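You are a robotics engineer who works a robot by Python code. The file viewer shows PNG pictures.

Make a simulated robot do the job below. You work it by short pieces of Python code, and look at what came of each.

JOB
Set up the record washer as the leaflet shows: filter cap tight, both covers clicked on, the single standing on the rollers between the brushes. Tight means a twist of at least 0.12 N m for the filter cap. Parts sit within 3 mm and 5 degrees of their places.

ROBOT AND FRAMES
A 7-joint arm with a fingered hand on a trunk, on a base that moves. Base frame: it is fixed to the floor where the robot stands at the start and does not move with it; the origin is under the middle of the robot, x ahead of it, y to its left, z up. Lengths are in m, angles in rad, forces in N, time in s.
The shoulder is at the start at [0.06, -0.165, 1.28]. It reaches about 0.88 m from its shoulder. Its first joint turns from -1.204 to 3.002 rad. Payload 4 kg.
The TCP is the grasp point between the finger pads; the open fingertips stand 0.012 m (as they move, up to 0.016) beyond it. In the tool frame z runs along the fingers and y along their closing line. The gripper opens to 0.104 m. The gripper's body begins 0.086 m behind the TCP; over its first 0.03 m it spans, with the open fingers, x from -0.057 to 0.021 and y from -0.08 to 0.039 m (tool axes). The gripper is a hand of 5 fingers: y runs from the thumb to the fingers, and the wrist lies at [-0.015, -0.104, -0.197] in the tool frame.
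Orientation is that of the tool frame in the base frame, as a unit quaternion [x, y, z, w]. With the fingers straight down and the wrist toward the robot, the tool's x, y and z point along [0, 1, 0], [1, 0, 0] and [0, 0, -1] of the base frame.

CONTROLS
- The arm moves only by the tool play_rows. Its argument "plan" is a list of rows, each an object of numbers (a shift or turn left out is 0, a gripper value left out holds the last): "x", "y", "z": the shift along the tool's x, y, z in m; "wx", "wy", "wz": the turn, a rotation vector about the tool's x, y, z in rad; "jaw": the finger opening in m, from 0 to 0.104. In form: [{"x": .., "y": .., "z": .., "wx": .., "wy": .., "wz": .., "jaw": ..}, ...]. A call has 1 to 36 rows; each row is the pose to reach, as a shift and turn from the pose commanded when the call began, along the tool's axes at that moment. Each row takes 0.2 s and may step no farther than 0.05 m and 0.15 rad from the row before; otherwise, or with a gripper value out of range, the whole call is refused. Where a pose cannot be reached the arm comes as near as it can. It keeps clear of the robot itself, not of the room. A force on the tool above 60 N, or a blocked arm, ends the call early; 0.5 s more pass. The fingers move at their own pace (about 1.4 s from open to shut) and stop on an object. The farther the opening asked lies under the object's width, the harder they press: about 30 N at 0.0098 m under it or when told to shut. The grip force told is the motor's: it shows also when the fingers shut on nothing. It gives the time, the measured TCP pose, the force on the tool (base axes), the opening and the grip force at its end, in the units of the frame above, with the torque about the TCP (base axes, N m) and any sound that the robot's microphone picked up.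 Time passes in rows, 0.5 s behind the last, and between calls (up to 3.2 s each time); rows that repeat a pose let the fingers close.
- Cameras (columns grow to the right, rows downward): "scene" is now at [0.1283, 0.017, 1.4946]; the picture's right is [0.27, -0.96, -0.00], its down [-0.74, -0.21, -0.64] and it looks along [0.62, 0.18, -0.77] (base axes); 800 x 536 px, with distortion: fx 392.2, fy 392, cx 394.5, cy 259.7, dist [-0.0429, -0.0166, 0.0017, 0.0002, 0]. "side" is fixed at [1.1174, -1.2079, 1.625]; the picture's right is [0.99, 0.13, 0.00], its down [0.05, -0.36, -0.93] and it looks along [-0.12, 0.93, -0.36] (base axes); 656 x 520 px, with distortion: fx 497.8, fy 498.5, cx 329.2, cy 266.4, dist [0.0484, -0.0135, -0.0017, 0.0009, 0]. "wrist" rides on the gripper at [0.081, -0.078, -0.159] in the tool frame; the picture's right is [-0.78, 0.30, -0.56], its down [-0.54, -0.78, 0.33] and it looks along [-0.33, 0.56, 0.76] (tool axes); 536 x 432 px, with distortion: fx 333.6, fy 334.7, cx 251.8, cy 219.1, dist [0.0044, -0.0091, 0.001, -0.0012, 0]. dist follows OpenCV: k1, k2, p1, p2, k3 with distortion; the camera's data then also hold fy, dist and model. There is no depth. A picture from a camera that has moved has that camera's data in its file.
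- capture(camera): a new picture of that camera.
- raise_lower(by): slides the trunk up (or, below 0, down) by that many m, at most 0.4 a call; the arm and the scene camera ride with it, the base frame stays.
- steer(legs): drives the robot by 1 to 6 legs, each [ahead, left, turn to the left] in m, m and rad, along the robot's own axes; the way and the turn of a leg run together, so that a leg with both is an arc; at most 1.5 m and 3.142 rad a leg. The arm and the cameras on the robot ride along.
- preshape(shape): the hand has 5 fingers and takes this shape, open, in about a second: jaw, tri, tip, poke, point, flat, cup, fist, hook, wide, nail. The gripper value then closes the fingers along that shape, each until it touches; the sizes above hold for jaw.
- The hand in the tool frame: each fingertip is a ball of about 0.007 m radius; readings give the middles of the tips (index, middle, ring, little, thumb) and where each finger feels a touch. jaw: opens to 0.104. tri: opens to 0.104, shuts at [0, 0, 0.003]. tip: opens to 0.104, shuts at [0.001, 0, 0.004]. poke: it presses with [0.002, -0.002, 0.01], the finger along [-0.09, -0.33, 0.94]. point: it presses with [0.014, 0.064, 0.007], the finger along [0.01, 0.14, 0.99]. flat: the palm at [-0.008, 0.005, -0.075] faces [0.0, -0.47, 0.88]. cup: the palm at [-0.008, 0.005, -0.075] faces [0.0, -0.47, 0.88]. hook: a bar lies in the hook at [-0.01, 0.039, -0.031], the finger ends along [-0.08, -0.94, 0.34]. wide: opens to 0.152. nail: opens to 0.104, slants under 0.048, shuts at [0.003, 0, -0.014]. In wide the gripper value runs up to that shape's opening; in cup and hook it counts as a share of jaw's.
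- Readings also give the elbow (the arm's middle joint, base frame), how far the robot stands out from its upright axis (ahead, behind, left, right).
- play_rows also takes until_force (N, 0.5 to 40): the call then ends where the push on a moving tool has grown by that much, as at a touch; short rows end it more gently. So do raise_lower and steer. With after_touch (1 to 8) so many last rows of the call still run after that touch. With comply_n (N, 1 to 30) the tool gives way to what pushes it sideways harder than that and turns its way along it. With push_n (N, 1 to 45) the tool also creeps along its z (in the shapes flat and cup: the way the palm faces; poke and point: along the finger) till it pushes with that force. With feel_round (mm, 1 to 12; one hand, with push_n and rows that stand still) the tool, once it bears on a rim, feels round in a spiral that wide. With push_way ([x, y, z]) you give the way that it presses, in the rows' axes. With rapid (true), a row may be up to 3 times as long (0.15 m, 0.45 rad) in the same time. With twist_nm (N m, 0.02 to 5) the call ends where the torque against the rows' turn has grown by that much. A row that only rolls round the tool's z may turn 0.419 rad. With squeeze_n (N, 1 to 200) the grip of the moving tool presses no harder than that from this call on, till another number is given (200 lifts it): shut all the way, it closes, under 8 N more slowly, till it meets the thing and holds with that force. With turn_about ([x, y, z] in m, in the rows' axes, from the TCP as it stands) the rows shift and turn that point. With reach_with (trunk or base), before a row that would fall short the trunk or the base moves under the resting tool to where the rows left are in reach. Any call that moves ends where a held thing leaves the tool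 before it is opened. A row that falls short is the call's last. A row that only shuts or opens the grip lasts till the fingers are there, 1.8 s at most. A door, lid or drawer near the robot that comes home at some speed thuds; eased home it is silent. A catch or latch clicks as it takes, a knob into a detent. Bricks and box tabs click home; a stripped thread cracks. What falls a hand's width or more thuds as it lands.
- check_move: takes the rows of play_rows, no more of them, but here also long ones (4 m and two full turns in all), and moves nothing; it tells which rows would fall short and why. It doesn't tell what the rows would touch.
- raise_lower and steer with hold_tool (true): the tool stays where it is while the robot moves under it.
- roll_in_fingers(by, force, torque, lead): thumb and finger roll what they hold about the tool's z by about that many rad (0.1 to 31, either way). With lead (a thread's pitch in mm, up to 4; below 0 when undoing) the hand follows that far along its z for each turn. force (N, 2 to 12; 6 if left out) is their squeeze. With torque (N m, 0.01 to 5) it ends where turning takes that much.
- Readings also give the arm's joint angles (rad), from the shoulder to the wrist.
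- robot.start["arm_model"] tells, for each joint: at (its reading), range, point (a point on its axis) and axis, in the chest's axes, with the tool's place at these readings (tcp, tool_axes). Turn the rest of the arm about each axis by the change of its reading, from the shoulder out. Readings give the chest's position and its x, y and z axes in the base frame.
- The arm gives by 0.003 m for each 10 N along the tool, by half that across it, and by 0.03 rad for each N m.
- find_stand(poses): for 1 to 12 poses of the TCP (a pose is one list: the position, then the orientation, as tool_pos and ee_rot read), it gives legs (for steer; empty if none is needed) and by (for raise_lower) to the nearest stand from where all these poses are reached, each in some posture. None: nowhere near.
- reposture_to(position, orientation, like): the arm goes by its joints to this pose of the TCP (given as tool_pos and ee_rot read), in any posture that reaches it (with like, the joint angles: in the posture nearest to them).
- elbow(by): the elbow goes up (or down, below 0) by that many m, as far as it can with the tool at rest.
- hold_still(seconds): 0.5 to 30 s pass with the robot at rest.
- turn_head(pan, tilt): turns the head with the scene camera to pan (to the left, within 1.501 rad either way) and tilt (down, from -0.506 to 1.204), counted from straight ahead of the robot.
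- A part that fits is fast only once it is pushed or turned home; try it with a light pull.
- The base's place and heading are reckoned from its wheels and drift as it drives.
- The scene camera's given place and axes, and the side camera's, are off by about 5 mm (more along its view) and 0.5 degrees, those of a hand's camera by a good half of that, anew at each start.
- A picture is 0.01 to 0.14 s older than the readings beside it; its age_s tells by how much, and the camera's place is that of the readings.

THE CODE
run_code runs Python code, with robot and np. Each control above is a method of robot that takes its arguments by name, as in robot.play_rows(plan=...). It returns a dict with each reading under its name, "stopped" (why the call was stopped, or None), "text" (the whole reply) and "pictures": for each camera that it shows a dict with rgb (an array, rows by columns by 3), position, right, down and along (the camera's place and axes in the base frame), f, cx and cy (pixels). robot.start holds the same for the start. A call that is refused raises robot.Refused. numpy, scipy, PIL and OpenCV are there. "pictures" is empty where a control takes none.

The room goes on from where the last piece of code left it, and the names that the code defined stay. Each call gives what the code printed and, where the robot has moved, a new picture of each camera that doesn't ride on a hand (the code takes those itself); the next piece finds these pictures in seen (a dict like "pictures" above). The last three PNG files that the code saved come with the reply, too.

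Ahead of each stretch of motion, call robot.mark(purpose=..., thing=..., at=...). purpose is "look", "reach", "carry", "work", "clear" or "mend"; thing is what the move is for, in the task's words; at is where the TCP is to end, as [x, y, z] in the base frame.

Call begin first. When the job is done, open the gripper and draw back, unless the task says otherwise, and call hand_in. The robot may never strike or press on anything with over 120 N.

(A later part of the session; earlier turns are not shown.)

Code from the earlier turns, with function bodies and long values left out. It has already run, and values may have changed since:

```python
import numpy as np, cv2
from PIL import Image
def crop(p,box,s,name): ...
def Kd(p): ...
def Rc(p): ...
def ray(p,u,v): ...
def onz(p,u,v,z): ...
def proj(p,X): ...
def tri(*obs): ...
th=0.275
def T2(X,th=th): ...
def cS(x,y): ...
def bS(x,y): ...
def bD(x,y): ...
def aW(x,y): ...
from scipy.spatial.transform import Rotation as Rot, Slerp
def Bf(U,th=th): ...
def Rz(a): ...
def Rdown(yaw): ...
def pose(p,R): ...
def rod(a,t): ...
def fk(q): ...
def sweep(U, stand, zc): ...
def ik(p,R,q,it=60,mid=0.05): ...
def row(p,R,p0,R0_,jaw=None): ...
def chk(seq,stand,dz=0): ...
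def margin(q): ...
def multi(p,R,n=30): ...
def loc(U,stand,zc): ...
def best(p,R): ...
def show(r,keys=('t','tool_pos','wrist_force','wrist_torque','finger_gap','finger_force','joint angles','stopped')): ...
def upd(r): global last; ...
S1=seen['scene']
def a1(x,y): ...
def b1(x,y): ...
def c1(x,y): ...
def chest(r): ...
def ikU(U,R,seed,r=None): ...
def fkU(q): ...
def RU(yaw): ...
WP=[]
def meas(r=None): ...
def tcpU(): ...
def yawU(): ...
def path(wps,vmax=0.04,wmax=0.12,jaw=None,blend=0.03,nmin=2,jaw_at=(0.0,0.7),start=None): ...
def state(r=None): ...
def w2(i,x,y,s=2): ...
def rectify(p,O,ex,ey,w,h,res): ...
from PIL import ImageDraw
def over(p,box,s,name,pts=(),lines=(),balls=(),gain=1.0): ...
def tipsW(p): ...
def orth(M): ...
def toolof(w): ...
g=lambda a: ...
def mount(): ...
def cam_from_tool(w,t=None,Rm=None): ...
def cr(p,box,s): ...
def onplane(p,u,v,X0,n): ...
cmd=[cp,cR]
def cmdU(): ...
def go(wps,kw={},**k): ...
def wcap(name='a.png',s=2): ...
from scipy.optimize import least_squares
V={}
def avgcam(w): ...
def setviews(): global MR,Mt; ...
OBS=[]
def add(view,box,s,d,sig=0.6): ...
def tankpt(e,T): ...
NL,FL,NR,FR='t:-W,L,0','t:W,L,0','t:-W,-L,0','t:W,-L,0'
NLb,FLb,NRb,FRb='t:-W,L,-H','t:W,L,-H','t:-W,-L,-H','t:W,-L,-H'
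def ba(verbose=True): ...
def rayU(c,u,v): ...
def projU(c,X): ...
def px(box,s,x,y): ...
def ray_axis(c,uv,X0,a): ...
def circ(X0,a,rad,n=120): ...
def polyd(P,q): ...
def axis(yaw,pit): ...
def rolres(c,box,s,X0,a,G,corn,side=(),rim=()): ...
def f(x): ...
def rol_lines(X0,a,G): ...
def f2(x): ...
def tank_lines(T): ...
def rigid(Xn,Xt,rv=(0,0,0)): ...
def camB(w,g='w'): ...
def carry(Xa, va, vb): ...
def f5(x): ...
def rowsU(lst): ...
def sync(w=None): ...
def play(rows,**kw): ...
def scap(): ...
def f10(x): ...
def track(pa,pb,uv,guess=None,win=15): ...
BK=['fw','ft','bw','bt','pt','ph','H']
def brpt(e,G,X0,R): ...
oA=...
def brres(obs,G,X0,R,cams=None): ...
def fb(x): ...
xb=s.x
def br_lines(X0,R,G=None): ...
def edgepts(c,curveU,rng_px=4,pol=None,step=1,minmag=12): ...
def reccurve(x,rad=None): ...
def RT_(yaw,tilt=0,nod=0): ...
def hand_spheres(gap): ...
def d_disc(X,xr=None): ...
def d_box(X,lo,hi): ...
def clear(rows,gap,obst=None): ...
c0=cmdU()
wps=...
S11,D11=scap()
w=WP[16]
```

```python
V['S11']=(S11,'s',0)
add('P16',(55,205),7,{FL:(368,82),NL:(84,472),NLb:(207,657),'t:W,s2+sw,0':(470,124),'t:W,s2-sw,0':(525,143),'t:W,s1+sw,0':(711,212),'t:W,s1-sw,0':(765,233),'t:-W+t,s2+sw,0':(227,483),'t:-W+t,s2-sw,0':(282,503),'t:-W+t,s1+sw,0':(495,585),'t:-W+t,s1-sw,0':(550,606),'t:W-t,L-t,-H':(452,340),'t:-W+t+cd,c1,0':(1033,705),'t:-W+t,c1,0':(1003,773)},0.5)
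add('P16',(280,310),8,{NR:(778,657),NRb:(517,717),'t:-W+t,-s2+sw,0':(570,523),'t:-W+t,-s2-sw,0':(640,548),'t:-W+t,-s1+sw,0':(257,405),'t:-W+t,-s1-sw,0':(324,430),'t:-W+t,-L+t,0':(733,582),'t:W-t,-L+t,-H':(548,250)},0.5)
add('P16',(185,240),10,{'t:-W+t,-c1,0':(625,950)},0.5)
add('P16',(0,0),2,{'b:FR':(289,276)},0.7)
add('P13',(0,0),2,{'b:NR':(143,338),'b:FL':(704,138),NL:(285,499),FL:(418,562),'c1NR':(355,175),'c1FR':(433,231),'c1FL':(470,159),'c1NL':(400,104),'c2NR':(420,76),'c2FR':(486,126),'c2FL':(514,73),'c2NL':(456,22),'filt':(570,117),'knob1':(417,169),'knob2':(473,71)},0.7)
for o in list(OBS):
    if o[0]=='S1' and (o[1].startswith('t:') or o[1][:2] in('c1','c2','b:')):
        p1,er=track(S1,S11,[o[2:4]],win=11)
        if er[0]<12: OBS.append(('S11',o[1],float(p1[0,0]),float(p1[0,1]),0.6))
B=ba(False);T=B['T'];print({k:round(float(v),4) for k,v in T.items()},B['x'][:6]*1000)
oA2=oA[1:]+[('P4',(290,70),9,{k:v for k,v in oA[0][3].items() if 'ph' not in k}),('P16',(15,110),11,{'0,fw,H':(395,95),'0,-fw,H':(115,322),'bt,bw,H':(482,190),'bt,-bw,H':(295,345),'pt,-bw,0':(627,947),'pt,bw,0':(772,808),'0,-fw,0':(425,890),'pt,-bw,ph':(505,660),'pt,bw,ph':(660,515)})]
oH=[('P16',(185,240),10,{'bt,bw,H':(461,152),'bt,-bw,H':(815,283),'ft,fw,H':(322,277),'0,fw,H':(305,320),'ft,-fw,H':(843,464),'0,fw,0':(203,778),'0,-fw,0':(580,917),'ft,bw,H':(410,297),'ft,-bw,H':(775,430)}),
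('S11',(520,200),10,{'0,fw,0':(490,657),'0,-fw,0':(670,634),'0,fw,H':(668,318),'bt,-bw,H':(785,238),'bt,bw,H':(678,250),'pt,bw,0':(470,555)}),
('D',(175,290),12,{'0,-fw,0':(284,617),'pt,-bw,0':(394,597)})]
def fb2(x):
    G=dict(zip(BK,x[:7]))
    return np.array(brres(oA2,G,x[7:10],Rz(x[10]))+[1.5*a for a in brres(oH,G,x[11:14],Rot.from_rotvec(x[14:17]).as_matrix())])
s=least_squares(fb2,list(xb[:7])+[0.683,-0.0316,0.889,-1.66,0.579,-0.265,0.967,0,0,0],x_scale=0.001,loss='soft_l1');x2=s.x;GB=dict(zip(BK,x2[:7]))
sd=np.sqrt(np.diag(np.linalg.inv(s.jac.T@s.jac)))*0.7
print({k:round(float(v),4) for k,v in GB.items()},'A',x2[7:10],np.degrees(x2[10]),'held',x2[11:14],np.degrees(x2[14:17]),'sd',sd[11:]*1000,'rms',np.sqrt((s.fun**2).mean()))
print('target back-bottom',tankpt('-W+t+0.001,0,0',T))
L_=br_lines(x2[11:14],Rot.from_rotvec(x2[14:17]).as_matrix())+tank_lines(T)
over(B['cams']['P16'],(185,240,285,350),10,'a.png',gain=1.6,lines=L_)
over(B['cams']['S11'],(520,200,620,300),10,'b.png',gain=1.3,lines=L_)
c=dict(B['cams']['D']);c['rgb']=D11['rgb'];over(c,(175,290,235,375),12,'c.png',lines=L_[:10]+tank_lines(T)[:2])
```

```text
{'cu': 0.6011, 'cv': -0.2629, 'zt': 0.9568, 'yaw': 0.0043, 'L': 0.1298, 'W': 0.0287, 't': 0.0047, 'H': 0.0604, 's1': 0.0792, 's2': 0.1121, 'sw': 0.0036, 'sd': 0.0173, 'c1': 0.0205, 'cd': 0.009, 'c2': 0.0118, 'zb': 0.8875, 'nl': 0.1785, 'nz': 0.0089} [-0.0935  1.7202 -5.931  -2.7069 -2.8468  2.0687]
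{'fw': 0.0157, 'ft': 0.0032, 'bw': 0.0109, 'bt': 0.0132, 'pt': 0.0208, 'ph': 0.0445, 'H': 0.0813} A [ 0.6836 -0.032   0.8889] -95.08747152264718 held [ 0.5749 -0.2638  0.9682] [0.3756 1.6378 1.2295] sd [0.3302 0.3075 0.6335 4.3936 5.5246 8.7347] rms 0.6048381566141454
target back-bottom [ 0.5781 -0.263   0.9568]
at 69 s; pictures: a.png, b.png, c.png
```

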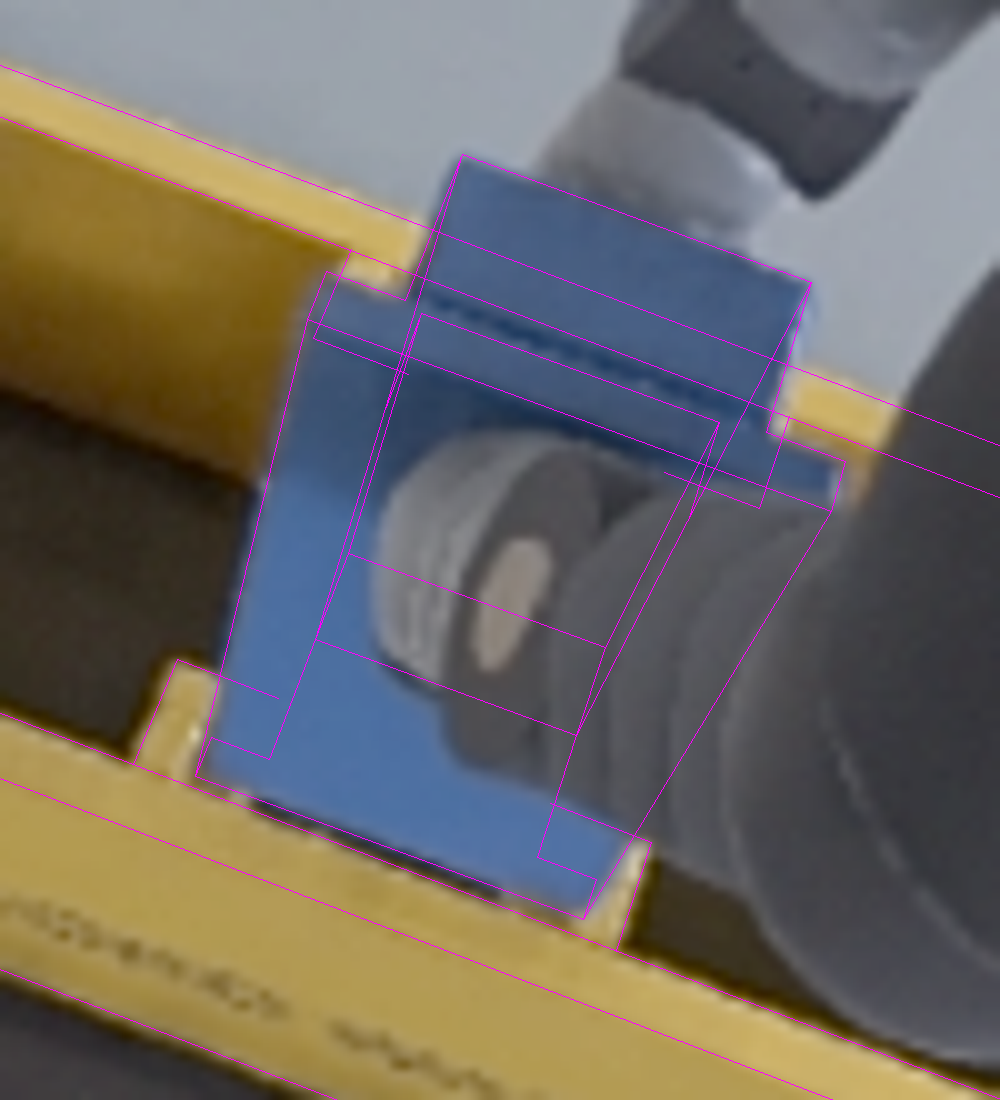

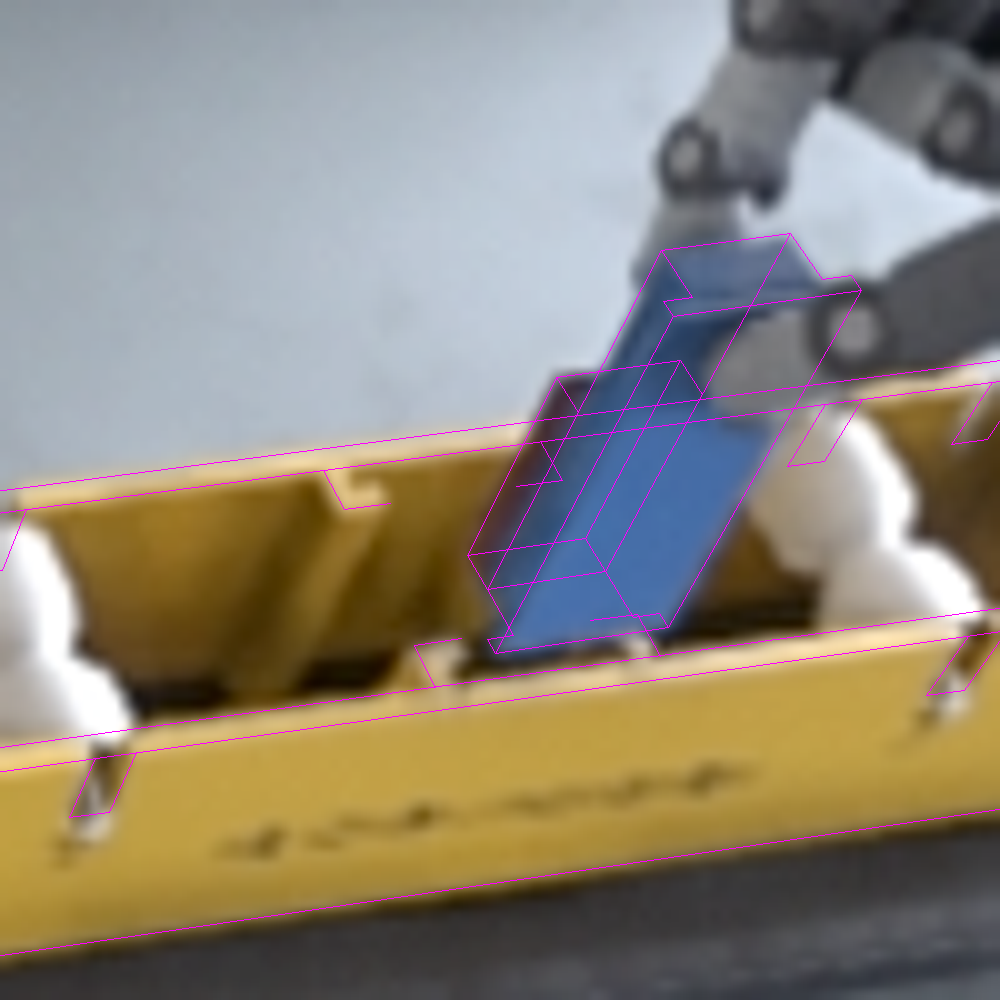

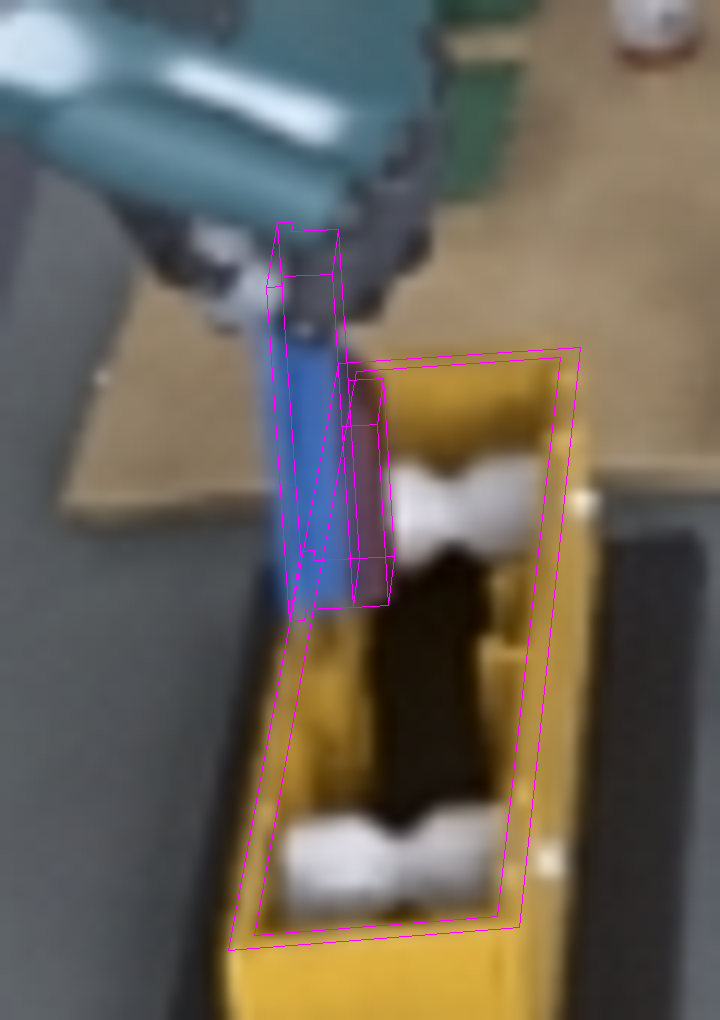

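```python
tgt=tankpt('-W+t+0.0011,0,0.003',T)
U,R=rigid(x2[11:14],tgt,(-0.38,-1.6,-0.95))
r=go([(U,R)],vmax=0.006,kw=dict(until_force=2.5))
w=wcap(None);S12,D12=scap();setviews()
def refine_view(name,ref,minw=13):
    """carry tank points from view ref to view name by local matching"""
    c0_=B['cams'][ref];c1_=camB(V[name][0],V[name][1]) if V[name][1]!='w' else camB(WP[int(name[1:])]);n=0
    for o in list(OBS):
        if o[0]==ref and (o[1].startswith('t:') or o[1] in B['pts']):
            X=tankpt(o[1][2:],B['T']) if o[1].startswith('t:') else B['pts'][o[1]]
            gs=projU(c1_,X)[0]-projU(c0_,X)[0]+o[2:4]
            if gs.min()<8 or gs[0]>c1_['rgb'].shape[1]-8 or gs[1]>c1_['rgb'].shape[0]-8: continue
            p1,er=track(c0_,c1_,[o[2:4]],[gs],win=minw)
            if er[0]<10 and np.linalg.norm(p1[0]-gs)<4: OBS.append((name,o[1],float(p1[0,0]),float(p1[0,1]),0.6));n+=1
    print(name,'points',n)
refine_view('P17','P16')
def pnp(name):
    """pose of one view from its points, with the rest of the fit held fixed"""
    c=camB(V[name][0],V[name][1]) if V[name][1]!='w' else camB(WP[int(name[1:])])
    ob=[o for o in OBS if o[0]==name];X=np.array([tankpt(o[1][2:],B['T']) if o[1].startswith('t:') else B['pts'][o[1]] for o in ob]);uv=np.array([o[2:4] for o in ob])
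    def cm(e):
        d=dict(c);R=orth(Rc(c));d['position']=c['position']+e[:3];d['right'],d['down'],d['along']=Rot.from_rotvec(e[3:]).as_matrix()@R;return d
    s=least_squares(lambda e:np.r_[(projU(cm(e),X)-uv).ravel()/0.5,e[:3]/0.001,e[3:]/0.0015],np.zeros(6),x_scale=0.001,loss='soft_l1')
    B['cams'][name]=cm(s.x);print(name,'shift mm',T2(s.x[:3])*1000,'rms',0.5*np.sqrt((s.fun[:-6]**2).mean()));return B['cams'][name]
c17=pnp('P17')
def carry(X,R,va,vb):
    ca,cb=B['cams'][va],B['cams'][vb];M=Rz(-th)@orth(Rc(cb)).T@orth(Rc(ca))@Rz(th)
    return T2(cb['position'])+M@(np.array(X)-T2(ca['position'])),M@R
Xh,Rh=carry(x2[11:14],Rot.from_rotvec(x2[14:17]).as_matrix(),'P16','P17');print(Xh,np.degrees(Rot.from_matrix(Rh).as_rotvec()),'target',tgt)
over(c17,(185,240,285,350),10,'a.png',gain=1.6,lines=br_lines(Xh,Rh)[:2]+tank_lines(T))
over(S12,(520,200,620,300),10,'b.png',gain=1.3)
```

```text
t 69.7 U [ 0.5853 -0.2637  1.0353] yaw -0.2 z [ 0.026  0.415 -0.91 ] F(U) [-0.2  0.1 -0.8] M(U) [-0.03  0.01 -0.01] gap 0.0078 grip 13.7 q [0.976, 1.815, -1.319, 1.881, 2.051, -0.501, 0.009] stopped None
    fingertips: [[0.001, 0.0111, 0.0041], [-0.0079, -0.0015, -0.0585], [-0.0261, -0.0041, -0.0663], [-0.0362, -0.0045, -0.0706], [-0.0001, -0.0127, 0.0031]]
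    touch: [[0.0012, 0.0063, 0.0036], -, -, -, [-0.0002, -0.0079, 0.0038]]
    joints allow a turn about the tool's z of: [0.0, -2.967]
    meas-cmd mm [-0.5 -0.9  1.5] rot mrad [-2.  1.  2.]
wrist pic 17 tool from cam [ 0.5864 -0.2647  1.0361]
P17 points 14
P17 shift mm [-0.2851 -0.3117  0.1856] rms 0.4177395074431002
[ 0.5784 -0.2632  0.9619] [-0.3107  0.2468  0.2419] target [ 0.5782 -0.263   0.9598]
at 70 s; pictures: scene, side, a.png, b.png
```

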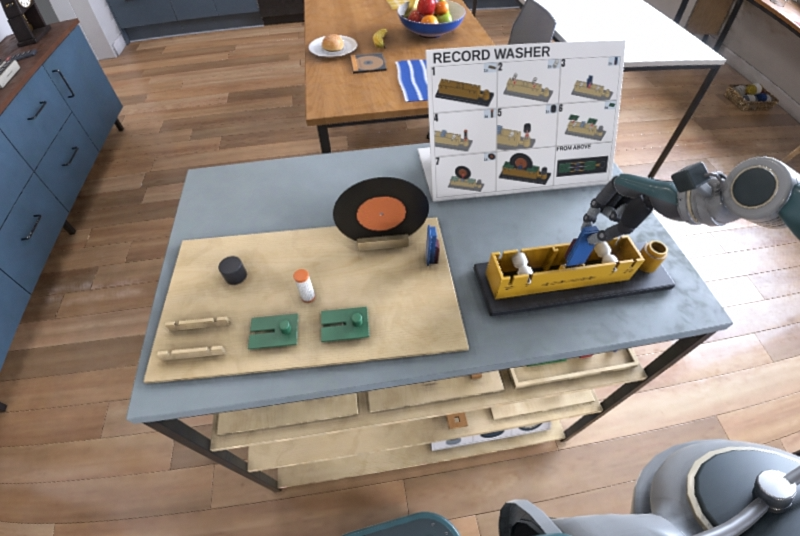

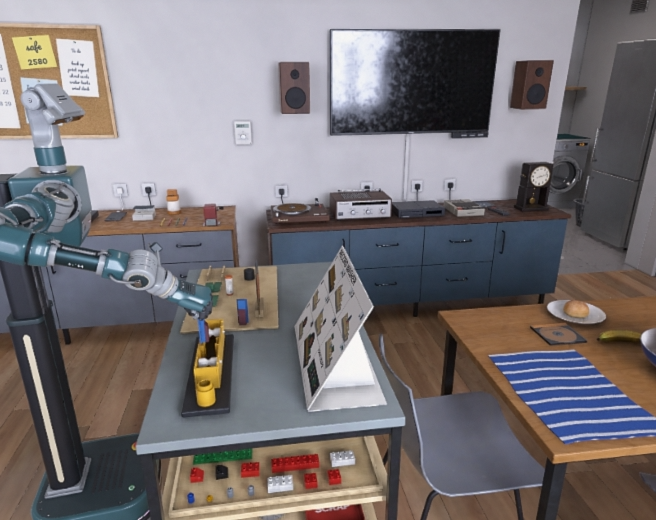

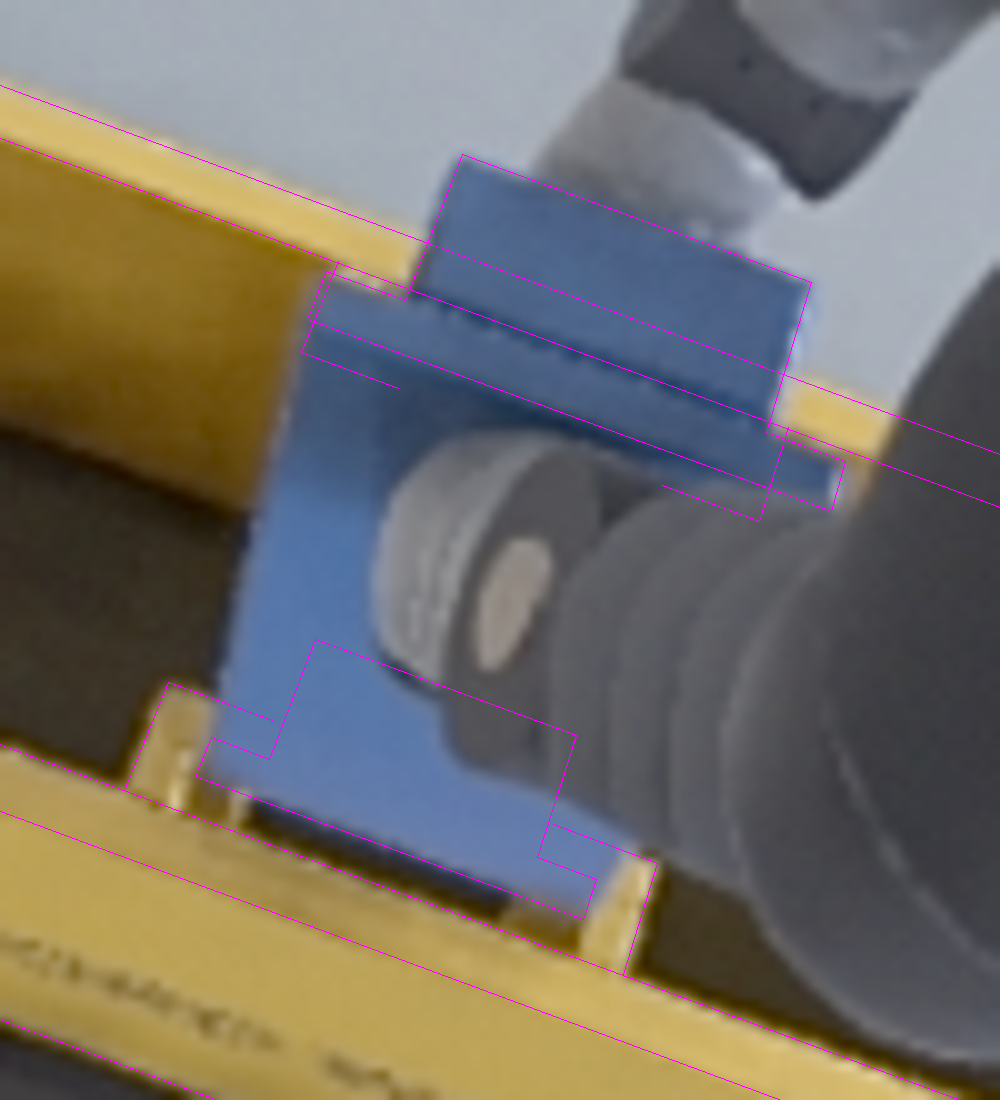

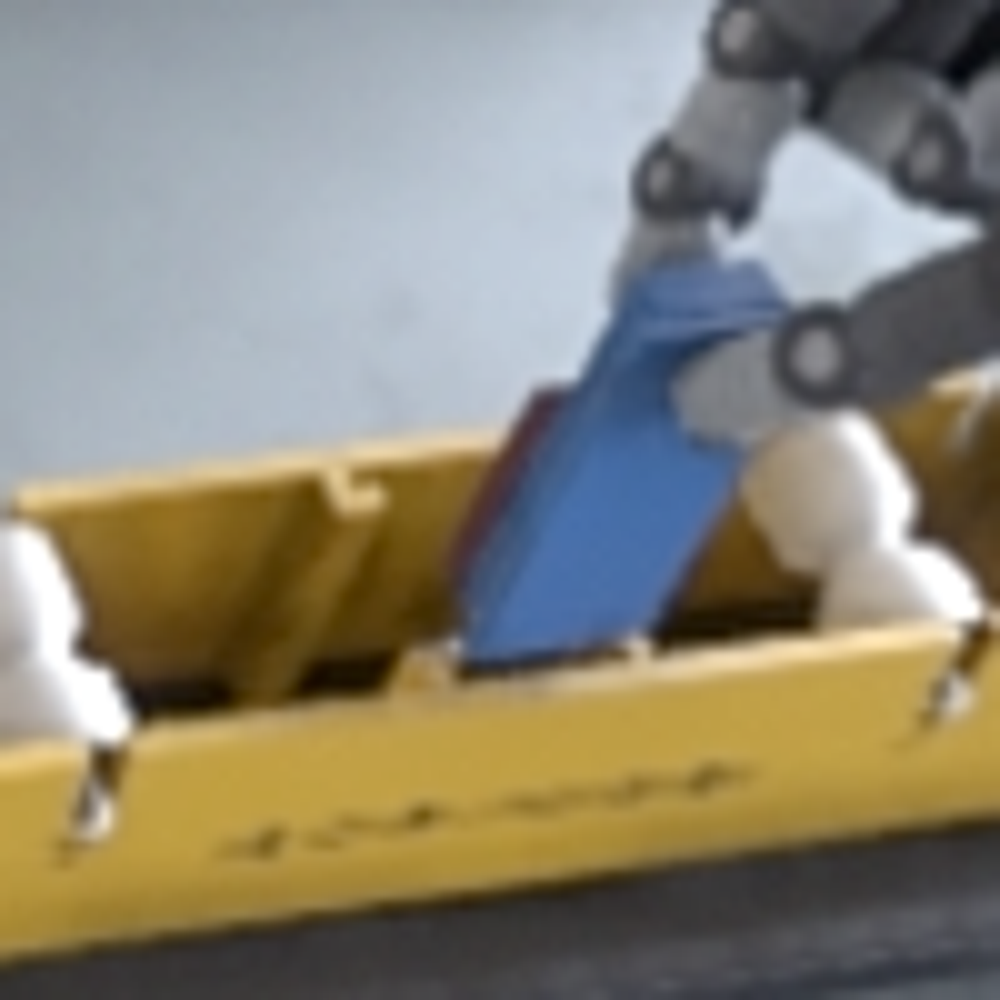

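```python
c0=cmdU()
r=go([(c0+[-0.0001,0.0002,-0.068],None)],vmax=0.005,kw=dict(until_force=3.5))
w=wcap(None);S12,D12=scap();setviews()
print('travel',c0-cmdU())
over(w,(150,210,310,370),6,'a.png',gain=1.4)
over(S12,(520,210,620,310),10,'b.png',gain=1.3)
```

```text
t 71.0 U [ 0.5851 -0.264   1.0312] yaw -0.1 z [ 0.027  0.416 -0.909] F(U) [ 0.2  0.3 -1. ] M(U) [ 0.01 -0.02  0.  ] gap 0.0076 grip 14.5 q [0.974, 1.81, -1.333, 1.876, 2.065, -0.487, -0.01] stopped stopped in row 4: the force on the tool changed by as much as was asked; the commanded pose now lies on the row's line, as far along as the tool got
    fingertips: [[0.0011, 0.0099, 0.0036], [-0.0079, -0.0015, -0.0585], [-0.0261, -0.0041, -0.0663], [-0.0362, -0.0045, -0.0706], [-0.0001, -0.0127, 0.0031]]
    touch: [[0.0011, 0.0057, 0.0039], -, -, -, [0.0001, -0.008, 0.0027]]
    joints allow a turn about the tool's z of: [0.0, -2.967]
    stopped in row 4: the force on the tool changed by as much as was asked; the commanded pose now lies on the row's line, as far along as the tool got
    meas-cmd mm [-0.7 -1.2  0. ] rot mrad [-0. -1.  4.]
wrist pic 18 tool from cam [ 0.5855 -0.2644  1.0307]
travel [ 0.     -0.      0.0027]
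at 71 s; pictures: scene, side, a.png, b.png
```

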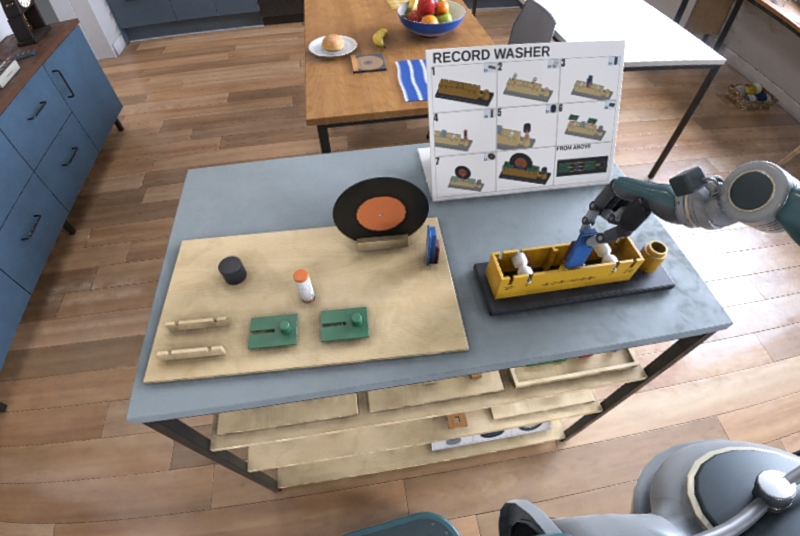

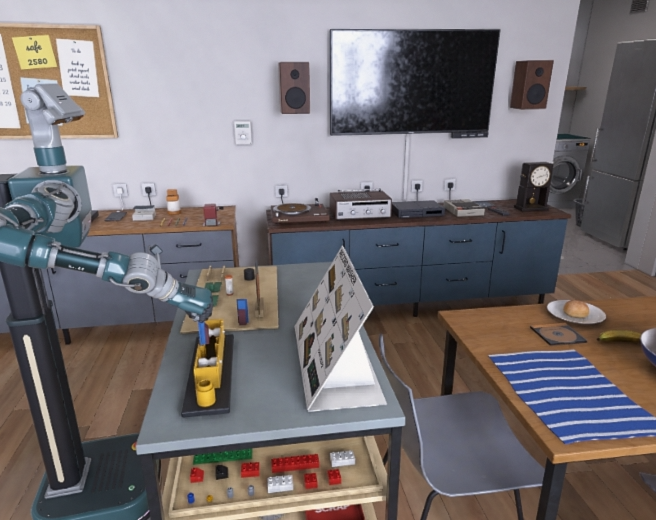

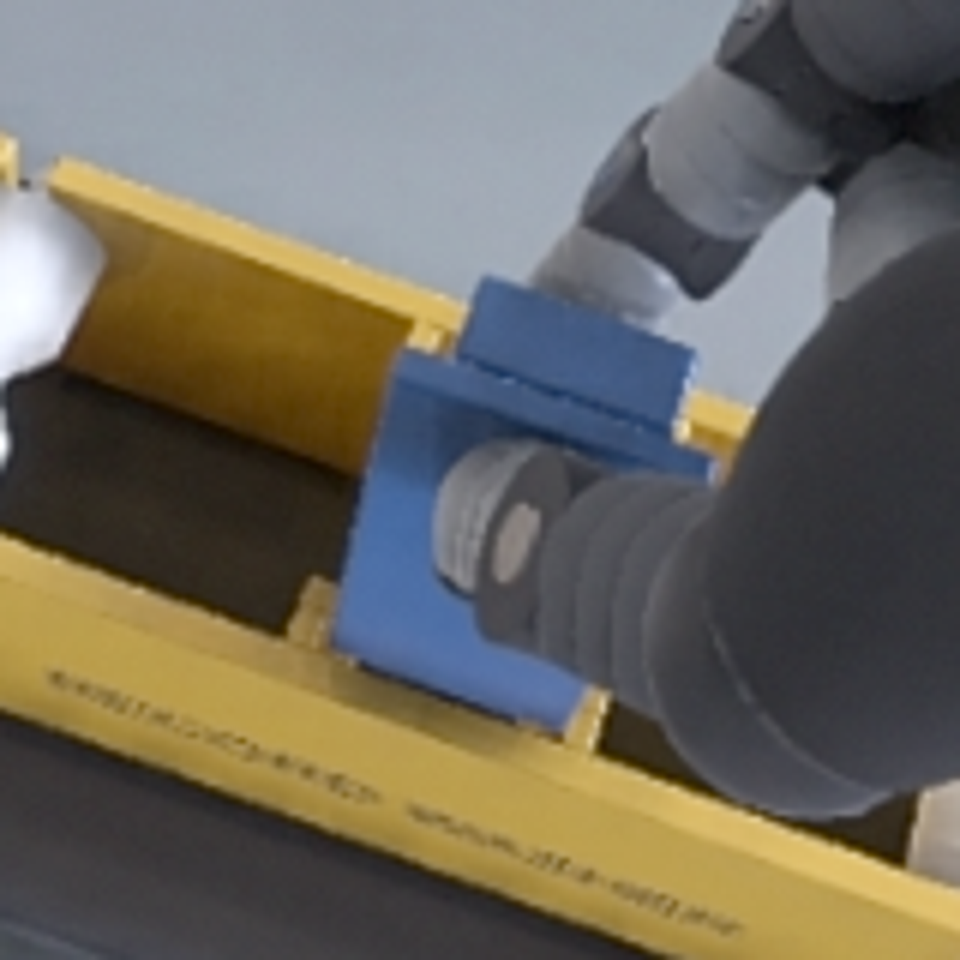

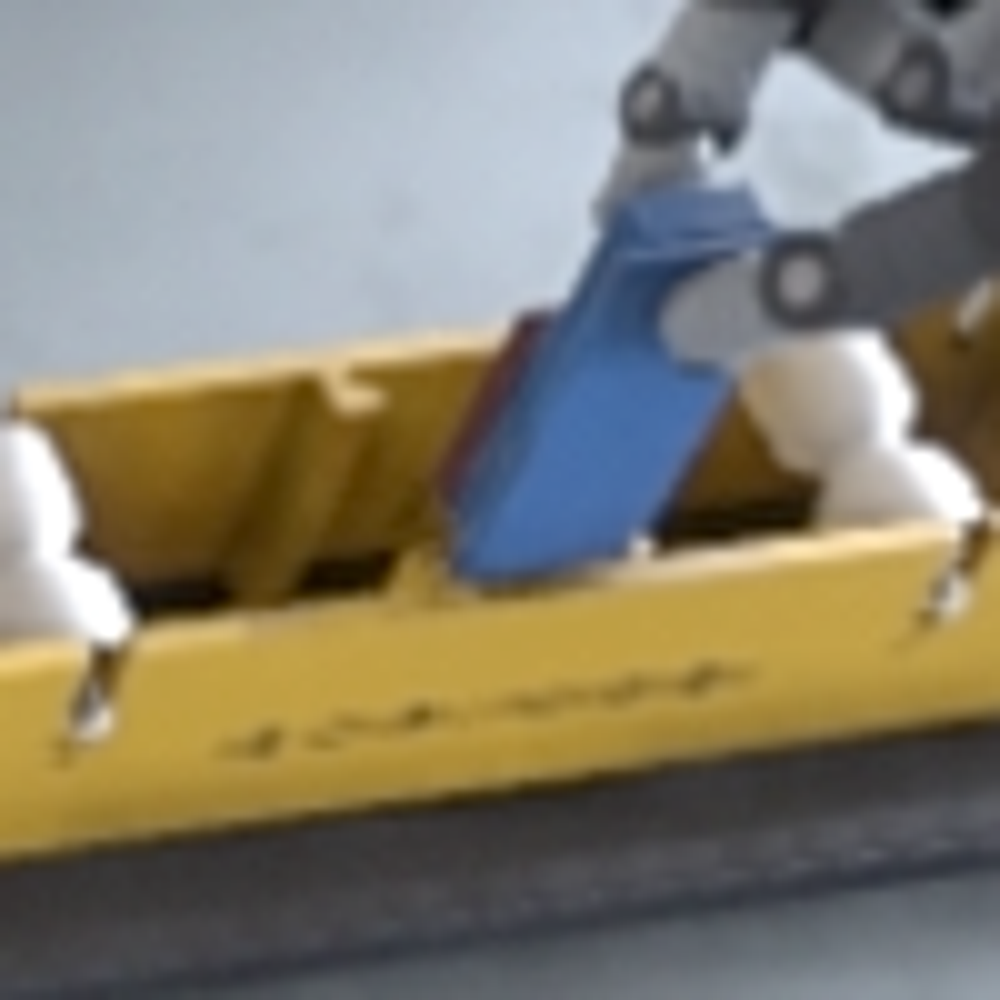

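```python
refine_view('P18','P17');c18=pnp('P18')
Xh,Rh=carry(x2[11:14],Rot.from_rotvec(x2[14:17]).as_matrix(),'P16','P18');print(Xh,np.degrees(Rot.from_matrix(Rh).as_rotvec()))
# top-down view at the rim's height
def top(c,ctr,half,res,z):
    O=Bf([ctr[0]+half[0],ctr[1]+half[1],z]);return rectify(c,O,Bf([0,-1,0]),Bf([-1,0,0]),int(2*half[1]/res),int(2*half[0]/res),res)
def topim(c,ctr,half,res,z,gain=1.5,grid=0.005):
    im=Image.fromarray(np.clip(255*(top(c,ctr,half,res,z)/255.)**(1/gain),0,255).astype(np.uint8));d=ImageDraw.Draw(im)
    for k in np.arange(-np.floor(half[1]/grid)*grid,half[1],grid): x=(half[1]-k)/res;d.line([x,0,x,12],fill=(255,0,0));d.text((x+2,12),'%d'%round(k*1000),fill=(255,0,0))
    for k in np.arange(-np.floor(half[0]/grid)*grid,half[0],grid): y=(half[0]-k)/res;d.line([0,y,12,y],fill=(255,0,0));d.text((14,y-5),'%d'%round(k*1000),fill=(255,0,0))
    return im
def stack(ims,name):
    o=Image.new('RGB',(max(i.width for i in ims),sum(i.height for i in ims)));y=0
    for i in ims:o.paste(i,(0,y));y+=i.height
    o.save(name)
ctr=tankpt('-W+t,0,0',T)
stack([topim(B['cams'][k],ctr,(0.012,0.026),0.00005,T['zt']) for k in('P18','P17')],'a.png')
stack([topim(B['cams'][k],ctr,(0.012,0.026),0.00005,T['zt']) for k in('P4','P5')],'b.png')
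```

```text
P18 points 14
P18 shift mm [ 0.3384 -0.6529 -0.9824] rms 0.5418162792927936
[ 0.5787 -0.2633  0.9561] [-0.1815  0.1256  0.2687]
at 71 s; pictures: a.png, b.png
```

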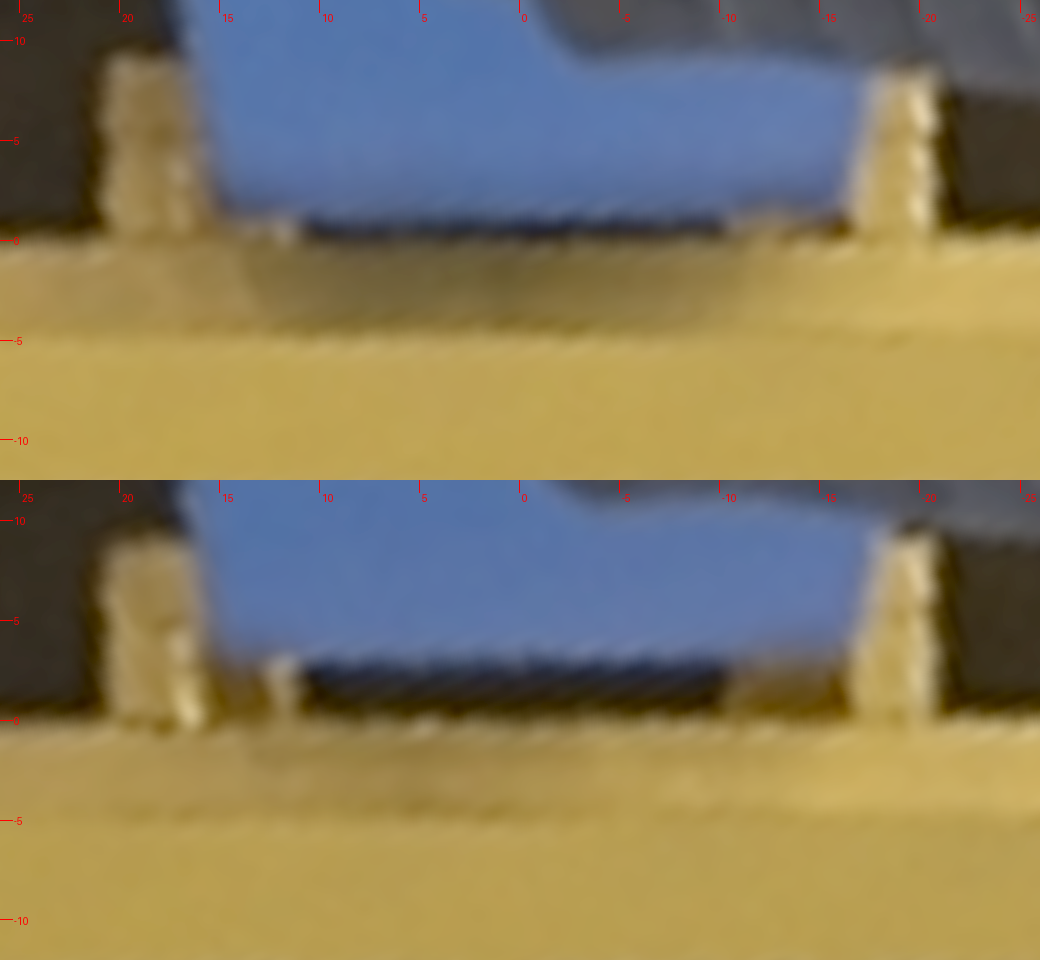

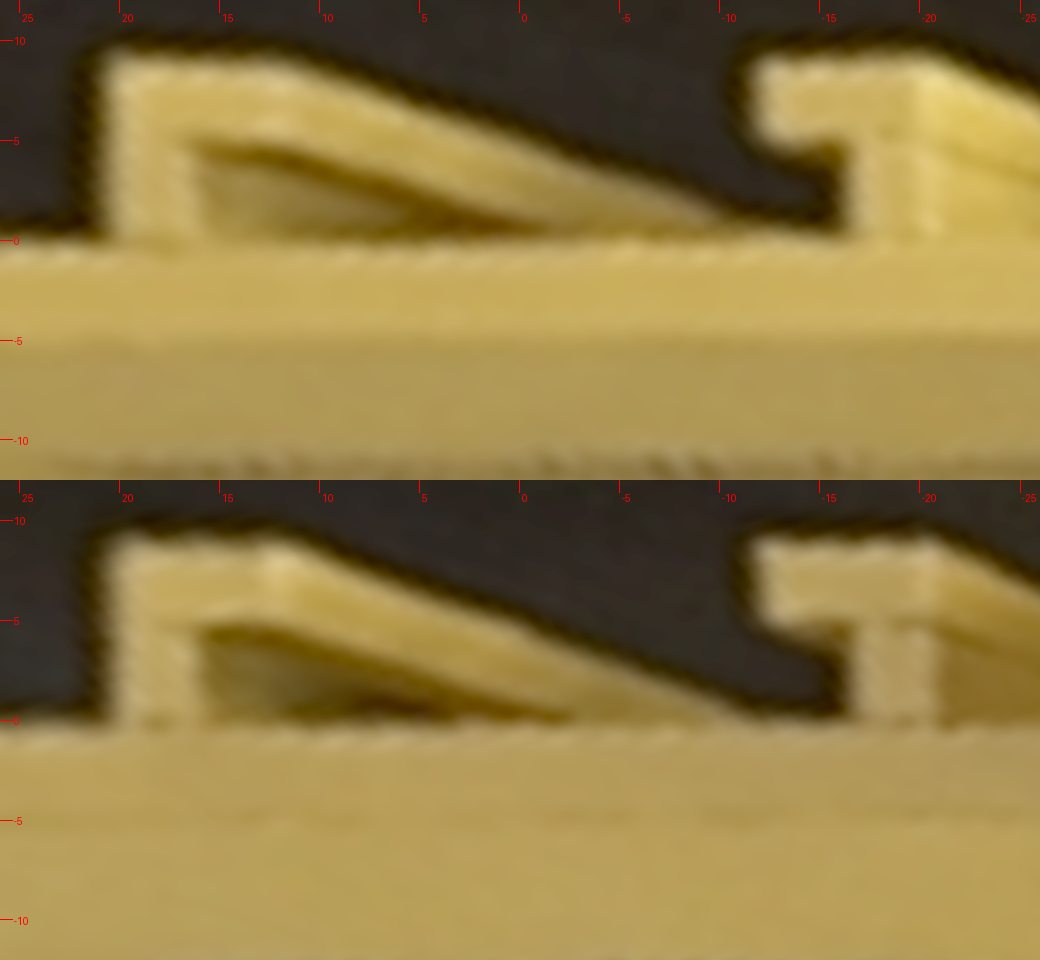

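```python
c0=cmdU()+[-0.0006,0.0007,0]
lst=[(c0+[0,0,0.0005],None,None),(c0+[0,0,-0.001],None,None),(c0+[0,0,-0.003],None,None)]+[(c0+[0,0,-z],None,None) for z in np.arange(0.006,0.0661,0.005)]
r=play(rowsU(lst),until_force=3.5)
w=wcap(None);S12,D12=scap();setviews()
print('travel',c0-cmdU())
over(w,(150,210,310,370),6,'a.png',gain=1.4)
over(S12,(520,210,620,310),10,'b.png',gain=1.3)
```

```text
t 74.8 U [ 0.5858 -0.2652  0.971 ] yaw -0.1 z [ 0.027  0.416 -0.909] F(U) [-0.1 -1.   1.3] M(U) [ 0.01 -0.01 -0.03] gap 0.0082 grip 14.9 q [0.951, 1.735, -1.468, 1.819, 2.152, -0.351, -0.161] stopped stopped in row 16: the force on the tool changed by as much as was asked; the commanded pose now lies on the row's line, as far along as the tool got
    fingertips: [[0.0012, 0.0107, 0.0038], [-0.0079, -0.0015, -0.0585], [-0.0261, -0.0041, -0.0663], [-0.0362, -0.0045, -0.0706], [0.0015, -0.0111, 0.0031]]
    touch: [[0.0005, 0.0067, 0.0042], -, -, -, [0.0012, -0.0078, 0.0027]]
    joints allow a turn about the tool's z of: [0.0, 0.0]
    stopped in row 16: the force on the tool changed by as much as was asked; the commanded pose now lies on the row's line, as far along as the tool got
    meas-cmd mm [ 0.6 -3.1  0. ] rot mrad [-0. -1.  4.]
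wrist pic 19 tool from cam [ 0.5841 -0.2638  0.9708]
travel [-0.      0.      0.0602]
at 75 s; pictures: scene, side, a.png, b.png
```

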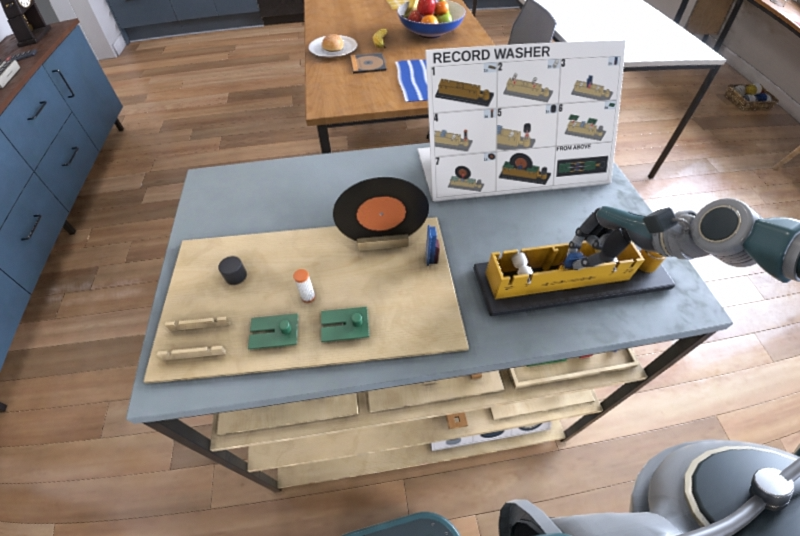

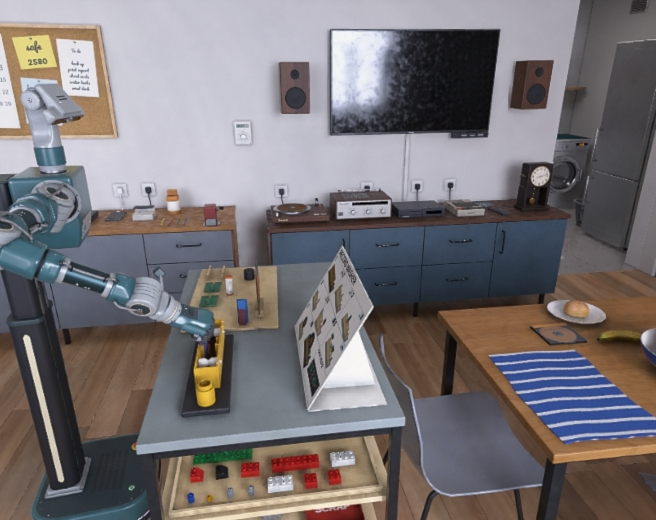

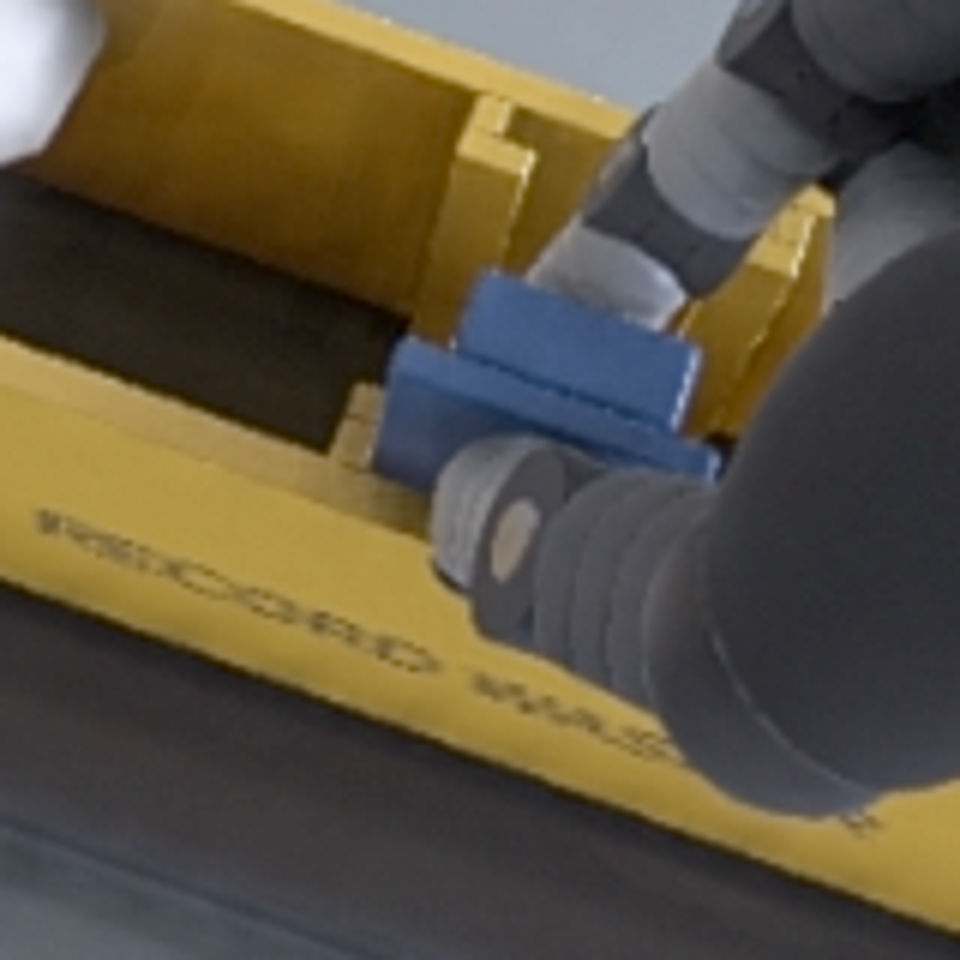

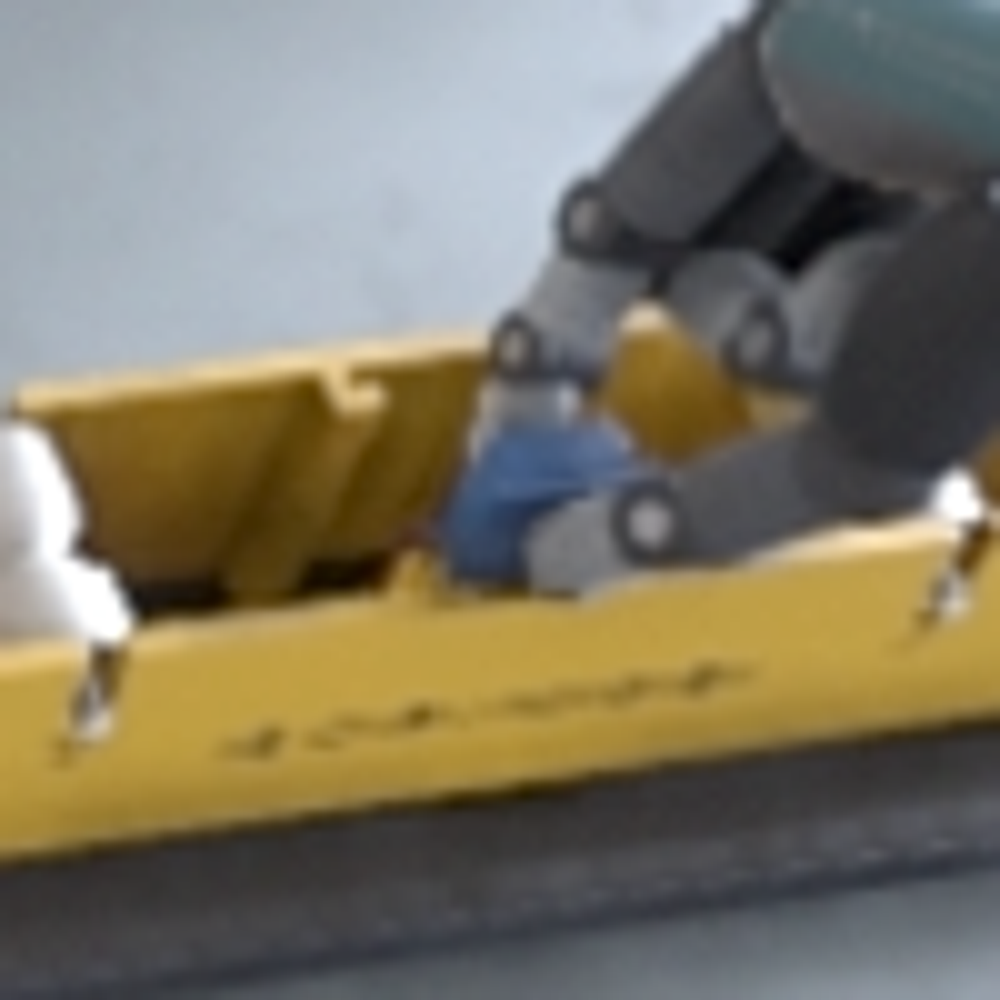

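```python
c0=cmdU()
robot.mark(purpose='clear',thing='first brush',at=list(Bf(c0+[0,0,0.04])))
r=play(rowsU([(c0,None,0.024),(c0+[0,0,0.002],None,0.024),(c0+[0,0,0.008],None,0.026),(c0+[0,0,0.02],None,0.028),(c0+[0,0.003,0.035],None,0.028)]))
RA=RT_(84.9,25);zA=(Rz(-th)@RA)[:,2];GAp=np.array([0.683,-0.0383,0.961])-0.003*zA
wps=[([0.6,-0.2,1.04],RT_(22,-12)),(GAp-0.075*zA,RA),(GAp-0.035*zA,RA)]
print(clear(path(wps+[(GAp,RA)],start=tuple(cmd),blend=0.025),0.028))
robot.mark(purpose='reach',thing='second brush',at=list(Bf(GAp)))
r=go(wps,blend=0.025)
w=wcap(s=2);S13,D13=scap();setviews()
LA=br_lines(x2[7:10],Rz(x2[10]))
over(camB(w),(130,190,310,370),6,'b.png',gain=1.3,lines=LA)
```

```text
t 77.3 U [ 0.5851 -0.2625  1.0065] yaw -0.1 z [ 0.027  0.416 -0.909] F(U) [0.5 0.4 0. ] M(U) [-0.01  0.01  0.02] gap 0.026 grip 0.1 q [0.948, 1.784, -1.375, 1.868, 2.075, -0.422, -0.045] stopped None
    fingertips: [[0.0001, 0.0206, 0.0046], [-0.0085, -0.0048, -0.0469], [-0.0252, -0.0067, -0.0549], [-0.0363, -0.0089, -0.0624], [0.0003, -0.0201, 0.0029]]
    joints allow a turn about the tool's z of: [0.0, 0.0]
    meas-cmd mm [-0.1 -3.4  0.5] rot mrad [-0. -1.  4.]
{'record': (0.0193, 17, [-0.045, 0.036, -0.056]), 'brushA': (-0.0002, 16, [0.0, -0.022, 0.003]), 'leaflet': (0.1681, 17, [0.0, -0.022, 0.003]), 'filter': (0.1746, 17, [0.002, 0.041, -0.028]), 'table': (0.0646, 17, [0.0, 0.022, 0.004])}
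t 81.0 U [ 0.6666 -0.0387  0.9939] yaw 85.0 z [ 0.424 -0.038 -0.905] F(U) [-0.1  0.2  0.2] M(U) [-0.02  0.01  0.  ] gap 0.026 grip 0.0 q [1.021, 1.194, -1.203, 1.915, 1.508, -0.752, -0.92] stopped None
    fingertips: [[0.0001, 0.0206, 0.0046], [-0.0085, -0.0048, -0.0469], [-0.0252, -0.0067, -0.0549], [-0.0363, -0.0089, -0.0624], [0.0003, -0.0201, 0.0029]]
    joints allow a turn about the tool's z of: [3.316, -3.316]
    meas-cmd mm [-0.4 -1.8 -1.5] rot mrad [-1. -3.  3.]
wrist pic 20 tool from cam [ 0.6666 -0.0392  0.9945]
at 81 s; pictures: scene, side, a.png, b.png
```

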